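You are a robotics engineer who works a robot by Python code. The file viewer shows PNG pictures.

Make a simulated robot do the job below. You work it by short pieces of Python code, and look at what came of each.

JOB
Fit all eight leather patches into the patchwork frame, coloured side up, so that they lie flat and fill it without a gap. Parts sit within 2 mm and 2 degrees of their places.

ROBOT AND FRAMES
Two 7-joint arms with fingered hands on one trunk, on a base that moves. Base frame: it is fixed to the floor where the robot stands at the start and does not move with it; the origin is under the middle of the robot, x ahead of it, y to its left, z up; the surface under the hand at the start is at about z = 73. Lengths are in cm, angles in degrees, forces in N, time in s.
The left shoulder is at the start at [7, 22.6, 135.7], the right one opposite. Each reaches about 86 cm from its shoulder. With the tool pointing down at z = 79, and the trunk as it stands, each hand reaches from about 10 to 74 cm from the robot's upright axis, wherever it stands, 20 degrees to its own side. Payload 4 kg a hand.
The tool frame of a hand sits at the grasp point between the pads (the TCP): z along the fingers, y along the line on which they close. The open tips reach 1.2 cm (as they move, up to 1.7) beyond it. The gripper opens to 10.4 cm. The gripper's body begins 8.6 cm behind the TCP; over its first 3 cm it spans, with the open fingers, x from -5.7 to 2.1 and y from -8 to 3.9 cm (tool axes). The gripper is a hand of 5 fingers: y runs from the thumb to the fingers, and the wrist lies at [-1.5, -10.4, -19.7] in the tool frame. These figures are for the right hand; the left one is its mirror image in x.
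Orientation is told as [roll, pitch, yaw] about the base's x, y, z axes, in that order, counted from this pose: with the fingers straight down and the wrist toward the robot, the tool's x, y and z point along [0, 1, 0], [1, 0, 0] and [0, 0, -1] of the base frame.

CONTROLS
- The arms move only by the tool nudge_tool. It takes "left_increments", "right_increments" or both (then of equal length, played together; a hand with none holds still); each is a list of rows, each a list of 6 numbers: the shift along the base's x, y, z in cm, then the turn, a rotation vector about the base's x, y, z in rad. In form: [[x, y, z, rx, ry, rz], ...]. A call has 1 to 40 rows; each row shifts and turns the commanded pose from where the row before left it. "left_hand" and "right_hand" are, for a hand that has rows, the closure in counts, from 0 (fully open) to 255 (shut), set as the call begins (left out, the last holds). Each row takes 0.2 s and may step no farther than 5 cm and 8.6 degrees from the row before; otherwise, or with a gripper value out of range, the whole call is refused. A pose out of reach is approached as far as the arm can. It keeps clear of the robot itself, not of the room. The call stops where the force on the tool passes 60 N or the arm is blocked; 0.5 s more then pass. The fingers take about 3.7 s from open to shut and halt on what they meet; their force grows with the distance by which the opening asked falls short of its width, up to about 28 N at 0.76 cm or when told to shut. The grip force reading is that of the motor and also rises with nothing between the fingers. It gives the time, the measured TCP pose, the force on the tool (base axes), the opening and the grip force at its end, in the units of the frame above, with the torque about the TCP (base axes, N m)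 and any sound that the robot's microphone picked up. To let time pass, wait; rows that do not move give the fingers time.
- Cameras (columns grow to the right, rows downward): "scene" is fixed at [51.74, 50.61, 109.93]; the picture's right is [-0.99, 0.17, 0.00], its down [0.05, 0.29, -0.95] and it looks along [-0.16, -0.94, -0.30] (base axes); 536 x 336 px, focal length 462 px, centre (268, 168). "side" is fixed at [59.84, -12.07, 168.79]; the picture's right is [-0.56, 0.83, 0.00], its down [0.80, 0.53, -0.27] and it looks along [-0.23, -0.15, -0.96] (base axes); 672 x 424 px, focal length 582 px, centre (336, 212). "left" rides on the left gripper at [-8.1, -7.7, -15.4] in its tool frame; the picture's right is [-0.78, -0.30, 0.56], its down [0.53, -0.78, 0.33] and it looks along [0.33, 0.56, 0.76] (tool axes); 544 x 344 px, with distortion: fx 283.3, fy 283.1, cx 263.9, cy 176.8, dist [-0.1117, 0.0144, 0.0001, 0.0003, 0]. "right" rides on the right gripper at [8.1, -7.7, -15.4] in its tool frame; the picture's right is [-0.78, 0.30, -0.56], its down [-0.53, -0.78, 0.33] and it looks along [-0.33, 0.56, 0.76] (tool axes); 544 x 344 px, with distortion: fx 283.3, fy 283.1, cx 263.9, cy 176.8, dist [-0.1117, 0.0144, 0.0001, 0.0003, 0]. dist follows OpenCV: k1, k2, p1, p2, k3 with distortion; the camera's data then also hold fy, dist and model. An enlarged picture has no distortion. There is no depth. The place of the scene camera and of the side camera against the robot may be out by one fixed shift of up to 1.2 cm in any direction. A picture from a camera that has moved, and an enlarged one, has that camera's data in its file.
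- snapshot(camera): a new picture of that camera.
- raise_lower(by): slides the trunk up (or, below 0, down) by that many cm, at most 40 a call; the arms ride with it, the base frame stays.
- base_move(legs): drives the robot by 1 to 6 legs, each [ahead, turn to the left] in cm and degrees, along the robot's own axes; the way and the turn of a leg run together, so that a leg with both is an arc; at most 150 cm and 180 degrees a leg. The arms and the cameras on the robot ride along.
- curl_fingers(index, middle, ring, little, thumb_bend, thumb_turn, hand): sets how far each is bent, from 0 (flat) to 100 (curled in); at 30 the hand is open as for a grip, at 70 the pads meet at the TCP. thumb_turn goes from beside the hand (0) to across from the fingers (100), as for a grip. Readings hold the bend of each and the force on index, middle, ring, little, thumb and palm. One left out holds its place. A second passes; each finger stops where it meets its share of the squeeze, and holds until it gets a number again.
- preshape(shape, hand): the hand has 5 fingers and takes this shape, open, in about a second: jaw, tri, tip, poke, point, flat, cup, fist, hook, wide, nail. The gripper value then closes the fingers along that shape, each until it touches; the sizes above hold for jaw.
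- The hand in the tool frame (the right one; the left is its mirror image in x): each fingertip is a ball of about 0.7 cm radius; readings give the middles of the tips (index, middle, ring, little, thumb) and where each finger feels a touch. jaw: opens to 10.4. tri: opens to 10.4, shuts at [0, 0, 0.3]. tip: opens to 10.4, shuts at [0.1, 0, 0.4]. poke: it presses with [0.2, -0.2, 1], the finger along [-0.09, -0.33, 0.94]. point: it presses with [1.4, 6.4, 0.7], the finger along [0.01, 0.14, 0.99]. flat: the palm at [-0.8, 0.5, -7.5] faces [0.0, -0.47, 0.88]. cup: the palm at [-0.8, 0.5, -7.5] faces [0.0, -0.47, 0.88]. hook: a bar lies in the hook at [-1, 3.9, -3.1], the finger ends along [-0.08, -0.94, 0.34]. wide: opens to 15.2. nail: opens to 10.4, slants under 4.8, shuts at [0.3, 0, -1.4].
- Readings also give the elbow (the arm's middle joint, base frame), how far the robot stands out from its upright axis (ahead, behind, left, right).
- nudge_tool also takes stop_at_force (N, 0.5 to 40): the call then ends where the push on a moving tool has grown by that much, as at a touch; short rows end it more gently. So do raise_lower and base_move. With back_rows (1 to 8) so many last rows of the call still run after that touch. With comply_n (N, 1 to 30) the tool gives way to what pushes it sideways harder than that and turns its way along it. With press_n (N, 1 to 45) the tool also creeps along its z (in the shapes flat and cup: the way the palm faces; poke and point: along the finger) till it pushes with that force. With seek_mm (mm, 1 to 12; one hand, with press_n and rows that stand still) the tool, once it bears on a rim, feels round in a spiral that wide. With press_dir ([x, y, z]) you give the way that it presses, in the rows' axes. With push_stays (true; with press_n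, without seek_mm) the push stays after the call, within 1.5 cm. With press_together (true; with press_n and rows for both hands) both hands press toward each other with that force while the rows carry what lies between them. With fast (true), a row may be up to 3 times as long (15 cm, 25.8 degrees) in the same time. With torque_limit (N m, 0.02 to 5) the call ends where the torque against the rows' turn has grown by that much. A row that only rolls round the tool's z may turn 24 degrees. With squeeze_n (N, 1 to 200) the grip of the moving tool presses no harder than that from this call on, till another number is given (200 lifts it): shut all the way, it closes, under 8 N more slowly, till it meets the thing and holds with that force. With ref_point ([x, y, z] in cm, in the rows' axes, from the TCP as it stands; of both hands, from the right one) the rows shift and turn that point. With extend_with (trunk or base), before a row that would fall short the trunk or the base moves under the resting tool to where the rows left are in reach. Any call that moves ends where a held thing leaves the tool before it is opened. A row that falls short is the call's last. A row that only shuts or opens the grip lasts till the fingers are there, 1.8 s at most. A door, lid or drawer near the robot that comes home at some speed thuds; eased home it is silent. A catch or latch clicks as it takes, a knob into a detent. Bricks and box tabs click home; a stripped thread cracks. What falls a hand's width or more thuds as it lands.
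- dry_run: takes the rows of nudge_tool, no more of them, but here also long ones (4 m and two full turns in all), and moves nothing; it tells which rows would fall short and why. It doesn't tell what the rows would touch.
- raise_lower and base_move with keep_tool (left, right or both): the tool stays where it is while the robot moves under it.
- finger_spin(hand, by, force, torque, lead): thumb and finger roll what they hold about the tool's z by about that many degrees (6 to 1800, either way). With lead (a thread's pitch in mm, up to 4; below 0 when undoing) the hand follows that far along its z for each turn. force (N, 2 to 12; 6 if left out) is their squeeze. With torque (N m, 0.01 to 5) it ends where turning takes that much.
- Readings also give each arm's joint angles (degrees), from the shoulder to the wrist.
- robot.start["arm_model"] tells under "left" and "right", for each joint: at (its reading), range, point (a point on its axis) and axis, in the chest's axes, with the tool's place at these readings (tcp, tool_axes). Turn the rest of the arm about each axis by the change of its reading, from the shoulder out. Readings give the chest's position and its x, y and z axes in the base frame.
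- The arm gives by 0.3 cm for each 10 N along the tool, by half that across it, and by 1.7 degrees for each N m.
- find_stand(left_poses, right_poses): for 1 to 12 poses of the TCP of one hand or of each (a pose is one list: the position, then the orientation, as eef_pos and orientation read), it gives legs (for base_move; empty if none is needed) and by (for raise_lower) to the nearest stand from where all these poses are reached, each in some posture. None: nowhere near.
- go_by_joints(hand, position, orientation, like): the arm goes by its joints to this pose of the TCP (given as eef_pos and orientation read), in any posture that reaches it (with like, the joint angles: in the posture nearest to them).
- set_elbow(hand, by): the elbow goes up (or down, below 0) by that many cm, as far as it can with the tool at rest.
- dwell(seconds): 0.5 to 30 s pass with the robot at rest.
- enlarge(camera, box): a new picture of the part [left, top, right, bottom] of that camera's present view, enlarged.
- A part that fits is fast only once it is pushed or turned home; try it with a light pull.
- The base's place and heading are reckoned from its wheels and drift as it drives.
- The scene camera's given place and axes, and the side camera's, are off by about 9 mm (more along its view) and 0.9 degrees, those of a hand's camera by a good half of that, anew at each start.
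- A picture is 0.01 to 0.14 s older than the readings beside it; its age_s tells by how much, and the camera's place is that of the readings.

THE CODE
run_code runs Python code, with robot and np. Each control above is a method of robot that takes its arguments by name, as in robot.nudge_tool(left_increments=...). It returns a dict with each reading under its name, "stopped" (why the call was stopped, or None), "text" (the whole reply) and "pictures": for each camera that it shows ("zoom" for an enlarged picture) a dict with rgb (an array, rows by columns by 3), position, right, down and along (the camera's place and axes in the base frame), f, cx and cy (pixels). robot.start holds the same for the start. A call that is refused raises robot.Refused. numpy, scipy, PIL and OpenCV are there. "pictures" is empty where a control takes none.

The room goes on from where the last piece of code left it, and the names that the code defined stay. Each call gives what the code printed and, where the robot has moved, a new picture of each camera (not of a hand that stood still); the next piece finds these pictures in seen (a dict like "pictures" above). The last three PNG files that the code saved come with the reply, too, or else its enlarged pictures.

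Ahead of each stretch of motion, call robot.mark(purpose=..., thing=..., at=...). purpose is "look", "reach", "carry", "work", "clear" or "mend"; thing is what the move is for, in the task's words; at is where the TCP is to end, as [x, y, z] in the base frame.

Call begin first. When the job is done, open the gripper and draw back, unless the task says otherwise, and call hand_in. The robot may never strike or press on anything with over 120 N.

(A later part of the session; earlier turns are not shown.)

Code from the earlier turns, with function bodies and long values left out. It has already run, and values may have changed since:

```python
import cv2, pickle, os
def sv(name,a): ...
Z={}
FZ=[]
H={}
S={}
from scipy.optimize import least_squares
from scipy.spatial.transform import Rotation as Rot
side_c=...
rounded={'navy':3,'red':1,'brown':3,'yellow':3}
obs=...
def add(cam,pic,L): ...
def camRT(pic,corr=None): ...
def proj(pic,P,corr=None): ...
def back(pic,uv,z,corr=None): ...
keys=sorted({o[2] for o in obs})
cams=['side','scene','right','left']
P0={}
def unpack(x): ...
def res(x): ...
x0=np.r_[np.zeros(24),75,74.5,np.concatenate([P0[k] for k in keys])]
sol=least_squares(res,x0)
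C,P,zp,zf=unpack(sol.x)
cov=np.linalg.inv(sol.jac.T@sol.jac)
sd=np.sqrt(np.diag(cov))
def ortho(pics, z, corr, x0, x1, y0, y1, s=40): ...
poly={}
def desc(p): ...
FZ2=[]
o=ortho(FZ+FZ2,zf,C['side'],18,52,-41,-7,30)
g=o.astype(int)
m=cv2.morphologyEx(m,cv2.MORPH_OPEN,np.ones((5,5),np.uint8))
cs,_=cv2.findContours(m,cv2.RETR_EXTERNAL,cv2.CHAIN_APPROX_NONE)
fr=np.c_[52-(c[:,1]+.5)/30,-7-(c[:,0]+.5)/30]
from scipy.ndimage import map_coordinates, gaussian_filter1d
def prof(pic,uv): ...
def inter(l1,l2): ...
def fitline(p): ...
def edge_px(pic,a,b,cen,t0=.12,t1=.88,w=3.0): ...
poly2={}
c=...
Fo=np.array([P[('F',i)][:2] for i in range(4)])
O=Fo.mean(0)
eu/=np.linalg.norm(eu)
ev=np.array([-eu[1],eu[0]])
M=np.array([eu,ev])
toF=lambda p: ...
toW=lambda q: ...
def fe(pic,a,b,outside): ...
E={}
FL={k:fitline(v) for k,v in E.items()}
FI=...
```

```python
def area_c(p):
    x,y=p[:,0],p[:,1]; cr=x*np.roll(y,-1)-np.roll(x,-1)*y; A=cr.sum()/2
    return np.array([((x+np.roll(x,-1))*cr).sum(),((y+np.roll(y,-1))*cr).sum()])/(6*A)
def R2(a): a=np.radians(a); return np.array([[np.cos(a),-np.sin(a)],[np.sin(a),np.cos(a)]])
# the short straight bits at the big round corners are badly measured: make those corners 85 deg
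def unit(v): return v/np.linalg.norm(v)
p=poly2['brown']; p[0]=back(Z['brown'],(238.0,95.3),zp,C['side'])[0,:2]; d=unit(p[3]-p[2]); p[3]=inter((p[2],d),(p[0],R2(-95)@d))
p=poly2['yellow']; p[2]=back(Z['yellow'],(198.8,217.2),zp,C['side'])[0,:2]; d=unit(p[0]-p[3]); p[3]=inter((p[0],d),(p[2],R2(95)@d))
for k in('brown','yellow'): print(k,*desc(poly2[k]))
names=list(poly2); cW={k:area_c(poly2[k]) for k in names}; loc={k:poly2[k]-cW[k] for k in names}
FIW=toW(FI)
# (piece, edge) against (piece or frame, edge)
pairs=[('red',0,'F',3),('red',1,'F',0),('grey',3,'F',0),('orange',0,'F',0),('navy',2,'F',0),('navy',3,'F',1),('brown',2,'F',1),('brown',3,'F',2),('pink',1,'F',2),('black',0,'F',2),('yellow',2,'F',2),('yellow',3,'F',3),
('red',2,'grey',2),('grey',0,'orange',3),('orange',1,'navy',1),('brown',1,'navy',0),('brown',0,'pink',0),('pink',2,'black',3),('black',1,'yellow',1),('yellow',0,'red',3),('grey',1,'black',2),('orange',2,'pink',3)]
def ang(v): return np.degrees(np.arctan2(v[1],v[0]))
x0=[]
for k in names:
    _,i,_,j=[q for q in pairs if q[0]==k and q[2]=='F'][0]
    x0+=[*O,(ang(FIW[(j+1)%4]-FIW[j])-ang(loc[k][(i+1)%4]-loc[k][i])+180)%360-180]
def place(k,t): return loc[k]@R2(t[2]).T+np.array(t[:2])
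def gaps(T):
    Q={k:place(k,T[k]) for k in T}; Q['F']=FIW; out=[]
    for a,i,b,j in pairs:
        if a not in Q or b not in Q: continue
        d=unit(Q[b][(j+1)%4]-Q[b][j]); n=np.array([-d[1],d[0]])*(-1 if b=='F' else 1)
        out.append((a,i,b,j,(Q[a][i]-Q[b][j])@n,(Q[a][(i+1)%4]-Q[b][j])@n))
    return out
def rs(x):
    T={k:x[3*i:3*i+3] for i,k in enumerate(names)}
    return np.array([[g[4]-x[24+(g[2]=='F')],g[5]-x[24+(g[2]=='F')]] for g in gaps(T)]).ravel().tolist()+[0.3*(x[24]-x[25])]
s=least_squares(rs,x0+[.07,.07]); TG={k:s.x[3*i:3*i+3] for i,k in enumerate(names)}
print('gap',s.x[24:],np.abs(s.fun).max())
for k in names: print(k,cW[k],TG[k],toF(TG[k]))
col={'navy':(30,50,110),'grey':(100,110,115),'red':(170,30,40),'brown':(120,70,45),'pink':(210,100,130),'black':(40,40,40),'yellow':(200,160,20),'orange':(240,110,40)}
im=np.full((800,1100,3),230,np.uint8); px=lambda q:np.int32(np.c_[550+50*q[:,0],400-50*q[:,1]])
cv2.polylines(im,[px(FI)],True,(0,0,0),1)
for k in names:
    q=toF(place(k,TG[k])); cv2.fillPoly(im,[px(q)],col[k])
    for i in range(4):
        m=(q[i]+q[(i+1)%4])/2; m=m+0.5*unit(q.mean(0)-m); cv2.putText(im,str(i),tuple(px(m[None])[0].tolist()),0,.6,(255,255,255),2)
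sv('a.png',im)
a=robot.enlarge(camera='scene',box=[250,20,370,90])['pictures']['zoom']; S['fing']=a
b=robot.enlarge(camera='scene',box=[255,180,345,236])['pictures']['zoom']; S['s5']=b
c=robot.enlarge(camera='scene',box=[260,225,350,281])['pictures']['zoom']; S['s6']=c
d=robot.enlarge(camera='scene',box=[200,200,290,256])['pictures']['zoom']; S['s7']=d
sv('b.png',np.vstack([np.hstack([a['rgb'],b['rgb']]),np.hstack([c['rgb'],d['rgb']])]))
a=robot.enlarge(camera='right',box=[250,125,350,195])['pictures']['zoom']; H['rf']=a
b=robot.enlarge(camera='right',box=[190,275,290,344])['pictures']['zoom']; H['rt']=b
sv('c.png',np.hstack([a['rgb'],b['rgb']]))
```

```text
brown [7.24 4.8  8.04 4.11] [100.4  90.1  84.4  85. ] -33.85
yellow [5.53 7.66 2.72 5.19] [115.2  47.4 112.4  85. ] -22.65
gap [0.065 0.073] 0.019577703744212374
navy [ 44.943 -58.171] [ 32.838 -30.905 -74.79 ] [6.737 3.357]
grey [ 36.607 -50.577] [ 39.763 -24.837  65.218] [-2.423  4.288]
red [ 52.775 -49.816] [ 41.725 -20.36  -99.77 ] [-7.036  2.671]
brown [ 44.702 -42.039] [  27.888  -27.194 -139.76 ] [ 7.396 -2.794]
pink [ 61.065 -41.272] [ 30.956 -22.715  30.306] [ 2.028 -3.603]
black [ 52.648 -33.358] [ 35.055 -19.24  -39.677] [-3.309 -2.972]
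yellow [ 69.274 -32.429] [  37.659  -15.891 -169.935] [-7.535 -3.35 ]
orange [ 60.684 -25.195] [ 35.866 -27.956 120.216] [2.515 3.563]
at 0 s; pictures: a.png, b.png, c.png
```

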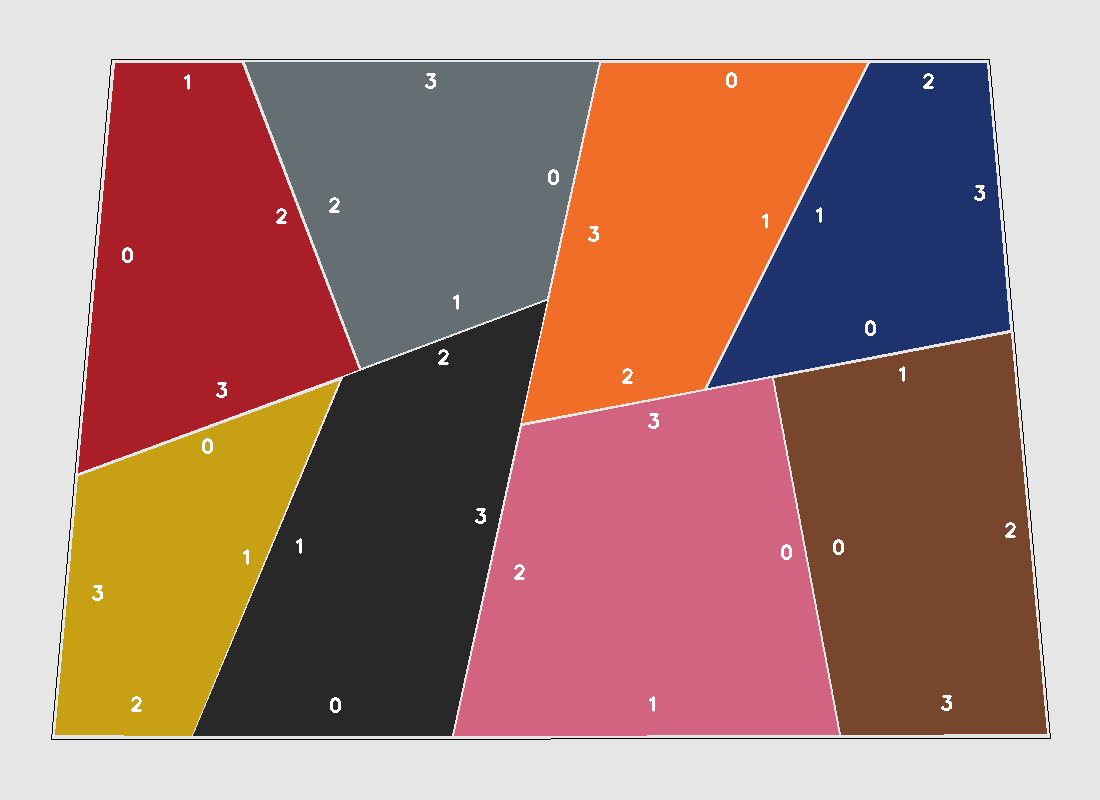

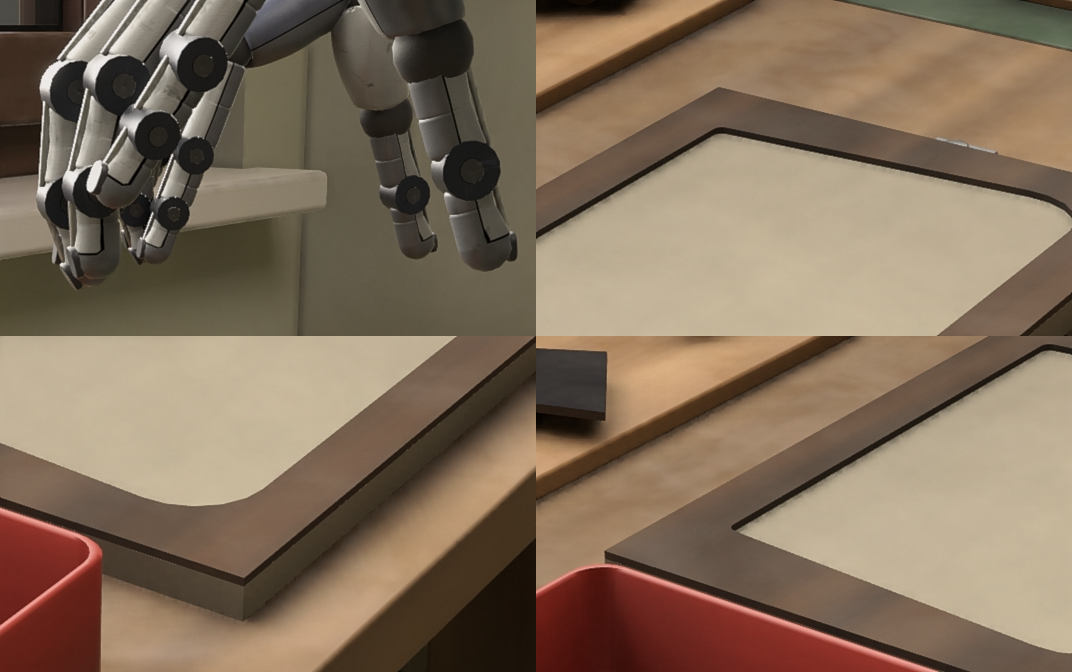

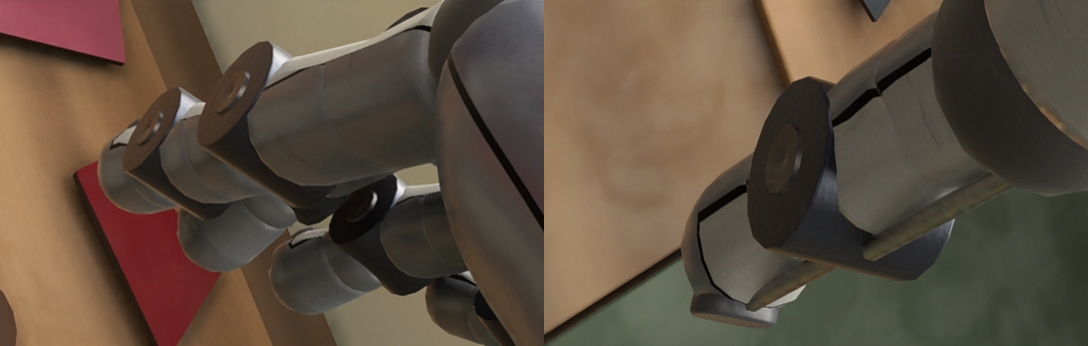

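```python
def ray(pic,uv,corr):
    R,p=camRT(pic,corr); q=back(pic,uv,p[2]-1,corr)[0]; return p,unit(q-p)
def tri(*rs):
    A=sum(np.eye(3)-np.outer(d,d) for p,d in rs); b=sum((np.eye(3)-np.outer(d,d))@p for p,d in rs); return np.linalg.solve(A,b)
def zat(pic,uv,xy,corr):
    p,d=ray(pic,uv,corr); t=((xy-p[:2])@d[:2])/(d[:2]@d[:2]); return p[2]+t*d[2]
print('frame', [zat(S['s6'],(244,v),P[('F',2)][:2],C['scene']) for v in (241.5,249.5,285)])
print('orange',[zat(S['s1'],(503,v),P[('orange',1)][:2],C['scene']) for v in (216,225)])
bc=tri(ray(Z['orange'],(581,376),C['side']),ray(H['r1'],(63,31),C['right']),ray(H['l1'],(13,333),C['left'])); print('board',bc,toF(bc))
print('pedestal corner',toF(back(S['s1'],(360,247),bc[2],C['scene'])),toF(cW['orange']))
sp=robot.start['pictures']
for n,uv in {'wall1':(93,124),'wall2':(130,420),'green1':(380,67),'green2':(560,28),'tabledge':(470,400),'ball':(253,405),'box':(347,314),'box2':(427,296),'card':(355,412)}.items():
    w=back(sp['side'],uv,73.3,C['side'])[0]; print(n,w,toF(w))
print('robot',toF(np.zeros(2)),'sidecam',toF(sp['side']['position']),'scenecam',toF(sp['scene']['position']))
for z in (85,88,91,94,97):
    print(z,toF(back(sp['side'],[(47,5),(104,420)],z,C['side'])).round(1).tolist(),toF(back(sp['scene'],[(60,94),(322,59)],z,C['scene'])).round(1).tolist())
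for k in names: print(k,toF(cW[k]))
r=robot.dry_run(right_increments=[[16,-4.5,-20,0,0,np.radians(15)],[0,0,-4,0,0,0],[0,0,4,0,0,0],[-17,15,0,0,0,np.radians(-140)],[0,0,-4,0,0,0]])
print(r)
```

```text
frame [np.float64(74.57075404694827), np.float64(74.3443441346017), np.float64(73.33423175506567)]
orange [np.float64(75.24249757445426), np.float64(74.96151299940551)]
board [ 60.514 -17.514  74.151] [-21.926  14.479]
pedestal corner [[-17.825  18.577]] [-16.422  19.839]
wall1 [ 46.88  -70.132  73.3  ] [25.867 40.371]
wall2 [ 81.565 -33.5    73.3  ] [-24.58   40.778]
green1 [  8.919 -34.4    73.3  ] [ 25.599 -11.761]
green2 [-17.004 -10.904  73.3  ] [ 26.078 -46.745]
tabledge [49.859  8.598 73.3  ] [-33.769 -11.117]
ball [ 69.298 -19.11   73.3  ] [-26.747  21.993]
box [ 49.505 -14.725  73.3  ] [-16.463   4.523]
box2 [39.764 -5.466 73.3  ] [-16.597  -8.916]
card [61.351 -5.38  73.3  ] [-31.375   6.82 ]
robot [  6.509 -41.736] sidecam [-25.45   10.275] scenecam [-65.79  -38.378]
85 [[42.4, 41.4], [-23.8, 40.4]] [[26.3, 109.1], [219.4, 108.8]]
88 [[40.0, 40.3], [-23.8, 39.3]] [[15.0, 91.0], [184.4, 90.7]]
91 [[37.6, 39.1], [-23.9, 38.2]] [[3.7, 72.9], [149.4, 72.6]]
94 [[35.2, 38.0], [-23.9, 37.1]] [[-7.6, 54.8], [114.5, 54.5]]
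97 [[32.7, 36.9], [-24.0, 36.0]] [[-18.9, 36.6], [79.5, 36.5]]
navy [18.435 30.801]
grey [18.561 19.524]
red [ 6.983 30.835]
brown [ 6.796 19.628]
pink [-4.919 31.077]
black [-4.972 19.524]
yellow [-16.985  31.055]
orange [-16.422  19.839]
{'stopped': None, 'text': 'every row is in reach\nright fingertips at the last pose, as now bent (base frame): [[24.8, -32.1, 75.8], [23.4, -31.2, 75.7], [22.0, -30.2, 76.1], [20.9, -29.2, 78.0], [31.1, -22.2, 75.9]]', 'every row is in reach': '', 'right fingertips at the last pose, as now bent (base frame)': [[24.8, -32.1, 75.8], [23.4, -31.2, 75.7], [22.0, -30.2, 76.1], [20.9, -29.2, 78.0], [31.1, -22.2, 75.9]], 'pictures': {}}
at 0 s; pictures: scene, side
```

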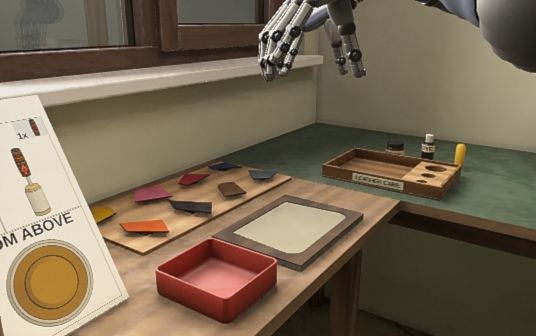

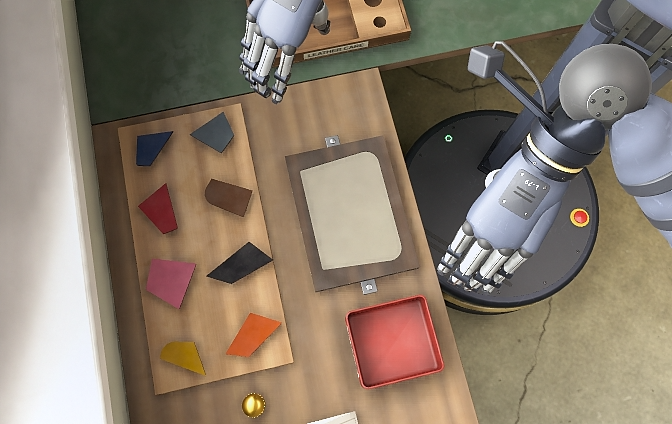

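```python
plan={'brown':(15,-140),'navy':(37,-75),'red':(-25,-100),'yellow':(23,-170),'grey':(-98,65),'orange':(-93,120),'black':(70,-40),'black2':(-110,-40),'pink':(-68,30)}
st=np.array(robot.start['right_eef_pos'])
for dz in (0,10):
  for k,(y0,dr) in plan.items():
    n=k.strip('2')
    W=[[*st,0],[*st,0],[*cW[n],81+dz,y0],[*cW[n],76+dz,y0],[*cW[n],80+dz,y0],[*TG[n][:2],80+dz,y0+dr],[*TG[n][:2],76+dz,y0+dr]]
    D=np.diff(np.array(W),axis=0); rows=[[*d[:3],0,0,np.radians(d[3])] for d in D]
    L=[[-8,35,5+dz,0,0,0]]+[[0]*6]*(len(rows)-1)
    r=robot.dry_run(right_increments=rows,left_increments=L)
    print(dz,k,[l for l in r['text'].split('\n') if 'fingertips' not in l])
```

```text
0 brown ['left hand would fall short: row 1, 2, 3, 4, 5, 6 (row 1: joint 4, 6 at its end (1 is at the shoulder); short by 21.4 cm and 0.0 degrees; the last pose is in reach with the trunk moved by -30.0 cm; with extend_with the robot looks for a place from which the rows are in reach)']
0 navy ['left hand would fall short: row 1, 2, 3, 4, 5, 6 (row 1: joint 4, 6 at its end (1 is at the shoulder); short by 21.4 cm and 0.0 degrees; the last pose is in reach with the trunk moved by -30.0 cm; with extend_with the robot looks for a place from which the rows are in reach)', 'right hand would fall short: row 3 (row 3: the arm is stretched; short by 3.3 cm and 0.0 degrees; another posture of the arm reaches the last pose; with extend_with the robot looks for a place from which the rows are in reach)']
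0 red ['left hand would fall short: row 1, 2, 3, 4, 5, 6 (row 1: joint 4, 6 at its end (1 is at the shoulder); short by 21.4 cm and 0.0 degrees; the last pose is in reach with the trunk moved by -30.0 cm; with extend_with the robot looks for a place from which the rows are in reach)']
0 yellow ['left hand would fall short: row 1, 2, 3, 4, 5, 6 (row 1: joint 4, 6 at its end (1 is at the shoulder); short by 21.4 cm and 0.0 degrees; the last pose is in reach with the trunk moved by -30.0 cm; with extend_with the robot looks for a place from which the rows are in reach)', 'right hand would fall short: row 2, 3, 4, 5 (row 2: the arm is stretched; short by 1.2 cm and 1.0 degrees; another posture of the arm reaches the last pose; with extend_with the robot looks for a place from which the rows are in reach)']
0 grey ['left hand would fall short: row 1, 2, 3, 4, 5, 6 (row 1: joint 4, 6 at its end (1 is at the shoulder); short by 21.4 cm and 0.0 degrees; the last pose is in reach with the trunk moved by -30.0 cm; with extend_with the robot looks for a place from which the rows are in reach)']
0 orange ['left hand would fall short: row 1, 2, 3, 4, 5, 6 (row 1: joint 4, 6 at its end (1 is at the shoulder); short by 21.4 cm and 0.0 degrees; the last pose is in reach with the trunk moved by -30.0 cm; with extend_with the robot looks for a place from which the rows are in reach)', 'right hand would fall short: row 3 (row 3: the arm is stretched; short by 3.9 cm and 0.0 degrees; another posture of the arm reaches the last pose; with extend_with the robot looks for a place from which the rows are in reach)']
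0 black ['left hand would fall short: row 1, 2, 3, 4, 5, 6 (row 1: joint 4, 6 at its end (1 is at the shoulder); short by 21.4 cm and 0.0 degrees; the last pose is in reach with the trunk moved by -30.0 cm; with extend_with the robot looks for a place from which the rows are in reach)']
0 black2 ['left hand would fall short: row 1, 2, 3, 4, 5, 6 (row 1: joint 4, 6 at its end (1 is at the shoulder); short by 21.4 cm and 0.0 degrees; the last pose is in reach with the trunk moved by -30.0 cm; with extend_with the robot looks for a place from which the rows are in reach)', "right hand would fall short: row 5 (row 5: the arm would meet the robot's body; short by 5.5 cm and 10.0 degrees; another posture of the arm reaches the last pose; with extend_with the robot looks for a place from which the rows are in reach)"]
0 pink ['left hand would fall short: row 1, 2, 3, 4, 5, 6 (row 1: joint 4, 6 at its end (1 is at the shoulder); short by 21.4 cm and 0.0 degrees; the last pose is in reach with the trunk moved by -30.0 cm; with extend_with the robot looks for a place from which the rows are in reach)']
10 brown ['left hand would fall short: row 1, 2, 3, 4, 5, 6 (row 1: joint 4, 6 at its end (1 is at the shoulder); short by 25.0 cm and 0.0 degrees; the last pose is in reach with the trunk moved by -20.0 cm; with extend_with the robot looks for a place from which the rows are in reach)', "right hand would fall short: row 5, 6 (row 5: the arm would meet the robot's body; short by 1.7 cm and 10.0 degrees; another posture of the arm reaches the last pose; with extend_with the robot looks for a place from which the rows are in reach)"]
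10 navy ['left hand would fall short: row 1, 2, 3, 4, 5, 6 (row 1: joint 4, 6 at its end (1 is at the shoulder); short by 25.0 cm and 0.0 degrees; the last pose is in reach with the trunk moved by -20.0 cm; with extend_with the robot looks for a place from which the rows are in reach)']
10 red ['left hand would fall short: row 1, 2, 3, 4, 5, 6 (row 1: joint 4, 6 at its end (1 is at the shoulder); short by 25.0 cm and 0.0 degrees; the last pose is in reach with the trunk moved by -20.0 cm; with extend_with the robot looks for a place from which the rows are in reach)', "right hand would fall short: row 5, 6 (row 5: the arm would meet the robot's body; short by 5.1 cm and 16.0 degrees; another posture of the arm reaches the last pose; with extend_with the robot looks for a place from which the rows are in reach)"]
10 yellow ['left hand would fall short: row 1, 2, 3, 4, 5, 6 (row 1: joint 4, 6 at its end (1 is at the shoulder); short by 25.0 cm and 0.0 degrees; the last pose is in reach with the trunk moved by -20.0 cm; with extend_with the robot looks for a place from which the rows are in reach)', "right hand would fall short: row 5, 6 (row 5: the arm would meet the robot's body; short by 9.6 cm and 46.0 degrees; the last pose is in reach with the trunk moved by -10.0 cm; with extend_with the robot looks for a place from which the rows are in reach)"]
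10 grey ['left hand would fall short: row 1, 2, 3, 4, 5, 6 (row 1: joint 4, 6 at its end (1 is at the shoulder); short by 25.0 cm and 0.0 degrees; the last pose is in reach with the trunk moved by -20.0 cm; with extend_with the robot looks for a place from which the rows are in reach)']
10 orange ['left hand would fall short: row 1, 2, 3, 4, 5, 6 (row 1: joint 4, 6 at its end (1 is at the shoulder); short by 25.0 cm and 0.0 degrees; the last pose is in reach with the trunk moved by -20.0 cm; with extend_with the robot looks for a place from which the rows are in reach)']
10 black ['left hand would fall short: row 1, 2, 3, 4, 5, 6 (row 1: joint 4, 6 at its end (1 is at the shoulder); short by 25.0 cm and 0.0 degrees; the last pose is in reach with the trunk moved by -20.0 cm; with extend_with the robot looks for a place from which the rows are in reach)']
10 black2 ['left hand would fall short: row 1, 2, 3, 4, 5, 6 (row 1: joint 4, 6 at its end (1 is at the shoulder); short by 25.0 cm and 0.0 degrees; the last pose is in reach with the trunk moved by -20.0 cm; with extend_with the robot looks for a place from which the rows are in reach)', "right hand would fall short: row 5, 6 (row 5: the arm would meet the robot's body; short by 15.5 cm and 27.0 degrees; another posture of the arm reaches the last pose; with extend_with the robot looks for a place from which the rows are in reach)"]
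10 pink ['left hand would fall short: row 1, 2, 3, 4, 5, 6 (row 1: joint 4, 6 at its end (1 is at the shoulder); short by 25.0 cm and 0.0 degrees; the last pose is in reach with the trunk moved by -20.0 cm; with extend_with the robot looks for a place from which the rows are in reach)']
at 0 s; pictures: scene, side
```

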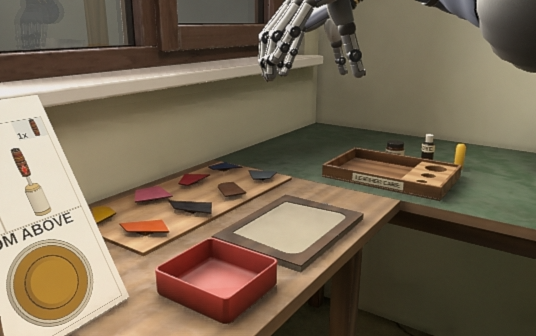

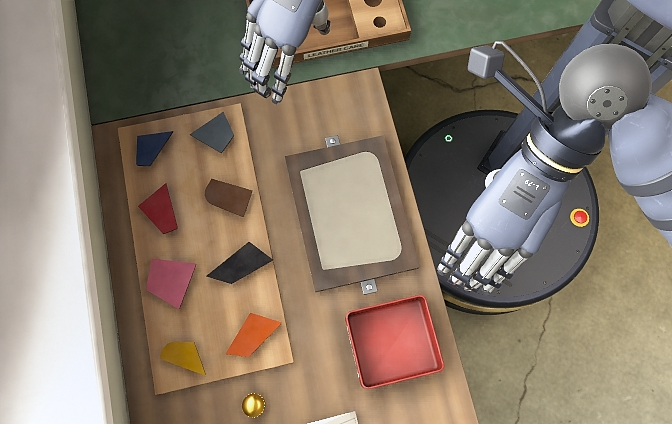

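```python
def short(r): return [l[:230] for l in r['text'].split('\n') if 'fingertips' not in l]
for L in ([[3,20,0,0,0,np.radians(40)],[-7,24,0,0,0,np.radians(35)]],[[6,20,0,0,0,np.radians(20)],[-8,20,-3,0,0,np.radians(20)]],[[5,18,-2,0,0,np.radians(30)],[-7,18,-3,0,0,np.radians(10)]]):
    print(short(robot.dry_run(left_increments=L)))
L0=[[3,20,0,0,0,np.radians(40)],[-7,24,0,0,0,np.radians(35)]]
for dz in (0,7):
  for k,(y0,dr) in plan.items():
    n=k.strip('2')
    W=[[*st,0],[*st,0],[*st,0],[*cW[n],81+dz,y0],[*cW[n],76+dz,y0],[*cW[n],80+dz,y0],[*TG[n][:2],80+dz,y0+dr],[*TG[n][:2],76+dz,y0+dr]]
    D=np.diff(np.array(W),axis=0); rows=[[*d[:3],0,0,np.radians(d[3])] for d in D]
    L=L0+[[0]*6]*(len(rows)-2)
    r=robot.dry_run(right_increments=rows,left_increments=L)
    print(dz,k,short(r))
```

```text
['every row is in reach']
['every row is in reach']
['every row is in reach']
0 brown ['every row is in reach']
0 navy ['right hand would fall short: row 4 (row 4: the arm is stretched; short by 3.1 cm and 0.0 degrees; another posture of the arm reaches the last pose; with extend_with the robot looks for a place from which the rows are in reach)']
0 red ['every row is in reach']
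0 yellow ['right hand would fall short: row 3, 4, 5, 6 (row 3: the arm is stretched; short by 1.5 cm and 1.0 degrees; another posture of the arm reaches the last pose; with extend_with the robot looks for a place from which the rows are in r']
0 grey ['every row is in reach']
0 orange ['right hand would fall short: row 4 (row 4: the arm is stretched; short by 4.0 cm and 0.0 degrees; another posture of the arm reaches the last pose; with extend_with the robot looks for a place from which the rows are in reach)']
0 black ['every row is in reach']
0 black2 ["right hand would fall short: row 6 (row 6: the arm would meet the robot's body; short by 5.4 cm and 9.0 degrees; another posture of the arm reaches the last pose; with extend_with the robot looks for a place from which the rows ar"]
0 pink ['every row is in reach']
7 brown ["right hand would fall short: row 6 (row 6: the arm would meet the robot's body; short by 0.5 cm and 3.0 degrees; another posture of the arm reaches the last pose; with extend_with the robot looks for a place from which the rows ar"]
7 navy ['every row is in reach']
7 red ["right hand would fall short: row 6, 7 (row 6: the arm would meet the robot's body; short by 3.4 cm and 10.0 degrees; another posture of the arm reaches the last pose; with extend_with the robot looks for a place from which the row"]
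7 yellow ['right hand would fall short: row 4, 6, 7 (row 4: the arm is stretched; short by 0.5 cm and 0.0 degrees; the last pose is in reach with the trunk moved by 5.0 cm; with extend_with the robot looks for a place from which the rows are']
7 grey ['every row is in reach']
7 orange ['every row is in reach']
7 black ['every row is in reach']
7 black2 ["right hand would fall short: row 6, 7 (row 6: the arm would meet the robot's body; short by 13.2 cm and 23.0 degrees; another posture of the arm reaches the last pose; with extend_with the robot looks for a place from which the ro"]
7 pink ['every row is in reach']
at 0 s; pictures: scene, side
```

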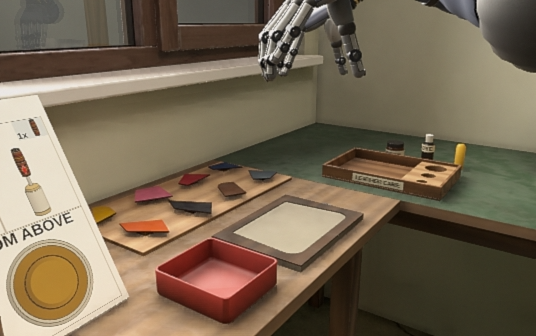

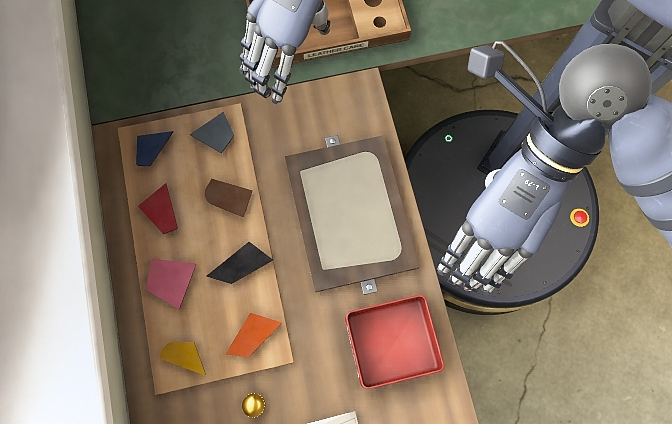

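```python
def nrm(p,i): d=unit(p[(i+1)%4]-p[i]); return np.array([-d[1],d[0]])   # outward (clockwise polygons)
def grasp(p,fe,off=0.0):
    te=(fe+2)%4; y=unit(nrm(p,fe)-nrm(p,te)); x=np.array([-y[1],y[0]]); c=area_c(p)+off*x
    a=inter((c,y),(p[fe],unit(p[(fe+1)%4]-p[fe]))); b=inter((c,y),(p[te],unit(p[(te+1)%4]-p[te])))
    return dict(mid=(a+b)/2,yaw=ang(y),w=np.linalg.norm(a-b),mf=(np.linalg.norm(a-p[fe]),np.linalg.norm(a-p[(fe+1)%4])),mt=(np.linalg.norm(b-p[te]),np.linalg.norm(b-p[(te+1)%4])))
FE={'brown':2,'red':2,'yellow':1,'navy':2,'grey':3,'orange':3,'black':1,'pink':3}
for k in FE: print(k,{a:np.round(b,2) for a,b in grasp(poly2[k],FE[k]).items()})
def path_rows(W,v=3.6,w=7.0,smooth=0.12,nmin=3):
    W=np.array(W,float); D=np.diff(W,axis=0)
    L=np.maximum(np.hypot(np.linalg.norm(D[:,:3],axis=1)/v,D[:,3]/w*0.8),np.abs(D[:,3])/w)+1e-9
    s=np.r_[0,np.cumsum(L)]; t=np.linspace(0,s[-1],401)
    Q=np.stack([np.interp(t,s,W[:,i]) for i in range(4)],1)
    if len(W)>2:
        pad=np.vstack([2*Q[0]-Q[:0:-1],Q,2*Q[-1]-Q[-2::-1]]); Q=gaussian_filter1d(pad,min(400*smooth,0.35*400*L.min()/s[-1]+1e-3),axis=0)[400:801]
    n=int(min(40,max(nmin,np.ceil(s[-1])+3)))
    k=np.arange(n)+.5; vel=np.minimum(1,np.minimum(k,n-k)/3.0); u=np.r_[0,np.cumsum(vel)]/vel.sum()
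    R=np.stack([np.interp(u,np.linspace(0,1,401),Q[:,i]) for i in range(4)],1); R[0]=W[0]; R[-1]=W[-1]
    return [[float(d[0]),float(d[1]),float(d[2]),0.,0.,float(np.radians(d[3]))] for d in np.diff(R,axis=0)]
cmd=np.array([28.63,-37.5,100.06,0.0]); LOG=[]
def show(r):
    global last; last=r; LOG.append((cmd.copy(),{k:v for k,v in r.items() if k!='pictures'}))
    print('t',r['t'],'stopped',r['stopped'],'cmd',cmd)
    for k in ('eef_pos','orientation','ft_force','opening','grasp_force','finger forces','fingertips','joint angles','elbow'): print('  ',k,r.get('right_'+k))
    print('   chest',r.get('chest position'),[ (k,r[k]) for k in r if k not in robot.start and k!='pictures'])
def go(W,hand=None,v=3.6,w=7.0,nmin=3,tail=0,**kw):
    global cmd
    W=[cmd]+[np.array(q,float) for q in W]; rows=path_rows(W,v,w,nmin=nmin)+[[0.]*6]*tail
    if hand is not None: kw['right_hand']=int(hand)
    r=robot.nudge_tool(right_increments=rows,**kw); cmd=W[-1].copy(); show(r); return r
cnt=lambda o:int(round(255*(1-o/10.4)))
g=grasp(poly2['brown'],2)
tgt=np.array([*g['mid'],80.5,g['yaw']])
robot.mark(purpose='reach',thing='brown leather patch',at=[*map(float,g['mid']),76.2])
show(robot.preshape(shape='tip',hand='right'))
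Lr=path_rows([[0,0,0,0],[3,20,0,40],[-6,42,0,75]]); n=len(Lr)
Rr=path_rows([cmd,tgt+[-2,0.5,5,-2],tgt],nmin=n)
r=robot.nudge_tool(left_increments=Lr,right_increments=Rr,right_hand=cnt(g['w']+1.6)); cmd=tgt.copy(); show(r); print(r['text'])
```

```text
brown {'mid': array([ 44.67, -42.05]), 'yaw': np.float64(14.63), 'w': np.float64(4.45), 'mf': array([3.84, 4.2 ]), 'mt': array([3.65, 3.6 ])}
red {'mid': array([ 52.89, -49.87]), 'yaw': np.float64(-25.28), 'w': np.float64(4.39), 'mf': array([4.01, 2.54]), 'mt': array([3.86, 4.36])}
yellow {'mid': array([ 69.07, -32.52]), 'yaw': np.float64(23.18), 'w': np.float64(3.72), 'mf': array([4.46, 3.21]), 'mt': array([3.86, 1.34])}
navy {'mid': array([ 45.34, -57.87]), 'yaw': np.float64(37.29), 'w': np.float64(5.78), 'mf': array([0.01, 2.32]), 'mt': array([2.27, 3.87])}
grey {'mid': array([ 36.64, -50.33]), 'yaw': np.float64(-98.02), 'w': np.float64(5.48), 'mf': array([3.23, 3.83]), 'mt': array([1.94, 2.  ])}
orange {'mid': array([ 60.68, -25.27]), 'yaw': np.float64(-92.68), 'w': np.float64(4.15), 'mf': array([4.84, 2.52]), 'mt': array([4.3 , 2.98])}
black {'mid': array([ 52.64, -33.37]), 'yaw': np.float64(69.17), 'w': np.float64(4.2), 'mf': array([4.74, 3.03]), 'mt': array([5.71, 3.17])}
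pink {'mid': array([ 61.14, -41.46]), 'yaw': np.float64(-67.9), 'w': np.float64(6.64), 'mf': array([2.29, 2.79]), 'mt': array([3.45, 4.23])}
t 0.9 stopped None cmd [ 28.63 -37.5  100.06   0.  ]
   eef_pos [28.68, -37.49, 100.01]
   orientation [0.0, 0.0, 0.0]
   ft_force [0.1, -0.6, 0.0]
   opening 10.29
   grasp_force 0.1
   finger forces [0.0, 0.0, 0.1, 0.0, 0.0, 0.0]
   fingertips [[0.13, 5.76, 0.29], [-0.87, -0.4, -4.2], [-2.55, -0.86, -5.04], [-3.72, -0.9, -5.6], [0.03, -5.93, 0.17]]
   joint angles [-41.7, 22.3, 35.8, 140.2, 42.4, -70.1, -3.2]
   elbow [-11.75, -36.03, 112.13]
   chest [-0.08, 0.1, 135.77] []
t 5.2 stopped None cmd [ 44.667 -42.048  80.5    14.633]
   eef_pos [44.76, -42.13, 80.41]
   orientation [0.2, 0.1, 14.4]
   ft_force [0.7, 0.2, 0.8]
   opening 5.92
   grasp_force 0.2
   finger forces [0.0, 0.0, 0.1, 0.0, 0.1, 0.0]
   fingertips [[0.0, 3.7, 0.44], [-0.91, -0.41, -4.66], [-2.45, -0.74, -5.53], [-3.73, -0.86, -6.22], [0.03, -3.8, 0.29]]
   joint angles [-6.7, 30.7, 7.4, 81.2, 52.5, -47.4, -35.1]
   elbow [5.53, -39.47, 107.45]
   chest [-0.07, 0.13, 135.79] [("left joints allow a turn about the tool's z of", [0.0, -20.0]), ("right joints allow a turn about the tool's z of", [80.0, -140.0])]
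t: 5.2
left_eef_pos: [30.78, 34.98, 103.27]
left_orientation: [0.0, 0.1, 75.1]
left_ft_force: [0.3, 0.0, 0.1]
left_ft_torque: [-0.02, -0.02, 0.0]
left_opening: 10.38
left_grasp_force: 0.2
left_shape: jaw
left_bend: [30.0, 30.0, 30.0, 30.0, 30.0, 97.0]
left_finger forces: [0.0, 0.0, 0.0, 0.0, 0.0, 0.1]
left_fingertips: [[-0.6, 5.82, 0.33], [1.13, 5.92, 0.38], [2.78, 6.07, 0.01], [4.3, 5.7, -1.93], [-0.01, -5.89, 0.17]]
left_joint angles: [70.4, 73.4, -104.4, 143.9, 40.9, -108.1, 149.6]
left_elbow: [17.64, 53.82, 131.35]
right_eef_pos: [44.76, -42.13, 80.41]
right_orientation: [0.2, 0.1, 14.4]
right_ft_force: [0.7, 0.2, 0.8]
right_ft_torque: [0.05, 0.03, 0.01]
right_opening: 5.92
right_grasp_force: 0.2
right_shape: tip
right_bend: [46.0, 93.0, 95.0, 96.0, 48.0, 100.0]
right_finger forces: [0.0, 0.0, 0.1, 0.0, 0.1, 0.0]
right_fingertips: [[0.0, 3.7, 0.44], [-0.91, -0.41, -4.66], [-2.45, -0.74, -5.53], [-3.73, -0.86, -6.22], [0.03, -3.8, 0.29]]
right_joint angles: [-6.7, 30.7, 7.4, 81.2, 52.5, -47.4, -35.1]
right_elbow: [5.53, -39.47, 107.45]
left joints allow a turn about the tool's z of: [0.0, -20.0]
right joints allow a turn about the tool's z of: [80.0, -140.0]
trunk travel left (down, up): [-85.2, 8.8]
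robot x, y, heading: [-0.05, -0.1, 0.1]
stands out: [50.2, 27.0, 60.0, 51.7]
chest position: [-0.07, 0.13, 135.79]
chest axes: [[1.0, 0.0, -0.0001], [0.0, 1.0, -0.0001], [0.0001, 0.0001, 1.0]]
at 5 s; pictures: scene, right, left, side
```

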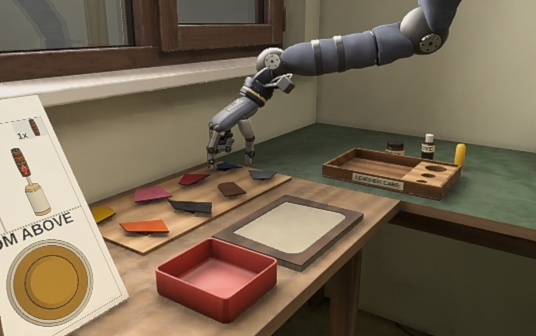

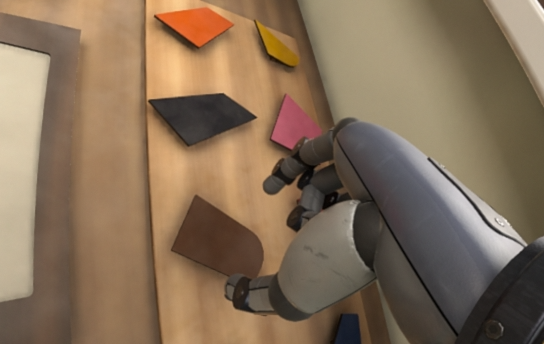

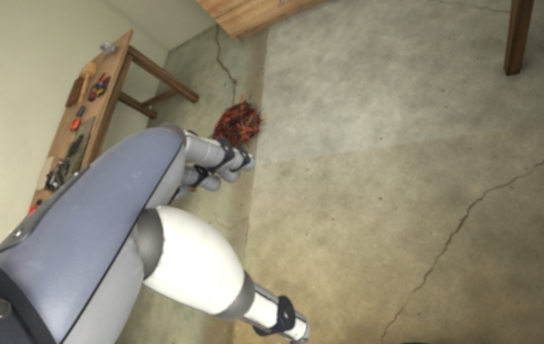

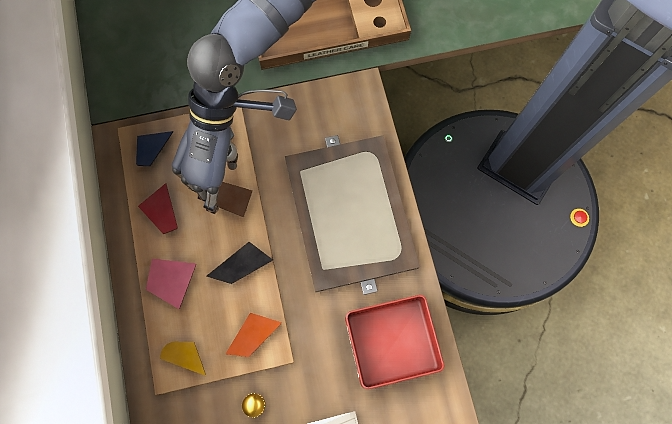

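```python
T0=np.array([[0,1,0],[1,0,0],[0,0,-1.]]).T
def toolR(r): return Rot.from_euler('xyz',r['right_orientation'],degrees=True).as_matrix()@T0
def tipsW(r): return np.array(r['right_eef_pos'])+np.array(r['right_fingertips'])@toolR(r).T
def zoom(cam,u,v,w): 
    h=w*0.63; return robot.enlarge(camera=cam,box=[int(u-w/2),int(v-h/2),int(u+w/2),int(v+h/2)])['pictures']['zoom']
def p3(p,z): return np.c_[p,np.full(len(p),z)]
def overlay(pic,corr,polys,balls=(),sc=1):
    im=cv2.resize(pic['rgb'],None,fx=sc,fy=sc,interpolation=cv2.INTER_CUBIC); R,p=camRT(pic,corr)
    for Q in polys:
        if ((Q-p)@R[2]).min()<1: continue
        cv2.polylines(im,[np.int32(np.clip((proj(pic,Q,corr)*sc-.5)*16,-1e6,1e6))],True,(0,255,0),1,cv2.LINE_AA,4)
    for b,rad in balls:
        d=unit(b-p); e1=unit(np.cross(d,[0,0,1])); e2=np.cross(d,e1); a=np.linspace(0,2*np.pi,40)
        Q=b+rad*(np.outer(np.cos(a),e1)+np.outer(np.sin(a),e2))
        cv2.polylines(im,[np.int32((proj(pic,Q,corr)*sc-.5)*16)],True,(0,255,255),1,cv2.LINE_AA,4)
    return im
V1=dict(r=last,full=seen['right'],a=zoom('right',225,235,150),b=zoom('right',225,80,220),c=zoom('right',60,50,110),i=zoom('right',280,180,90),t=zoom('right',240,285,90),sc=zoom('scene',232,168,90),sd=zoom('side',220,190,112))
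tw=tipsW(last); B=[(tw[0],.7),(tw[4],.8)]
PP=[p3(poly2[k],zp) for k in names]+[p3(Fo,zf),p3(FIW,zf)]
sv('a.png',np.vstack([np.hstack([overlay(V1[k],C['right'],PP,B) for k in ks]) for ks in('ab','it')]))
sv('b.png',overlay(V1['sc'],C['scene'],PP,B,2))
sv('c.png',overlay(V1['sd'],C['side'],PP,B,2))
print(tw, V1['a']['position'], np.array(last['right_eef_pos'])+toolR(last)@[8.1,-7.7,-15.4])
```

```text
[[ 48.343 -41.209  79.964]
 [ 44.601 -43.127  85.068]
 [ 44.667 -44.703  85.933]
 [ 44.871 -45.975  86.618]
 [ 41.071 -43.045  80.127]] [ 35.31 -36.29  95.82] [ 35.327 -36.245  95.852]
at 5 s; pictures: a.png, b.png, c.png
```

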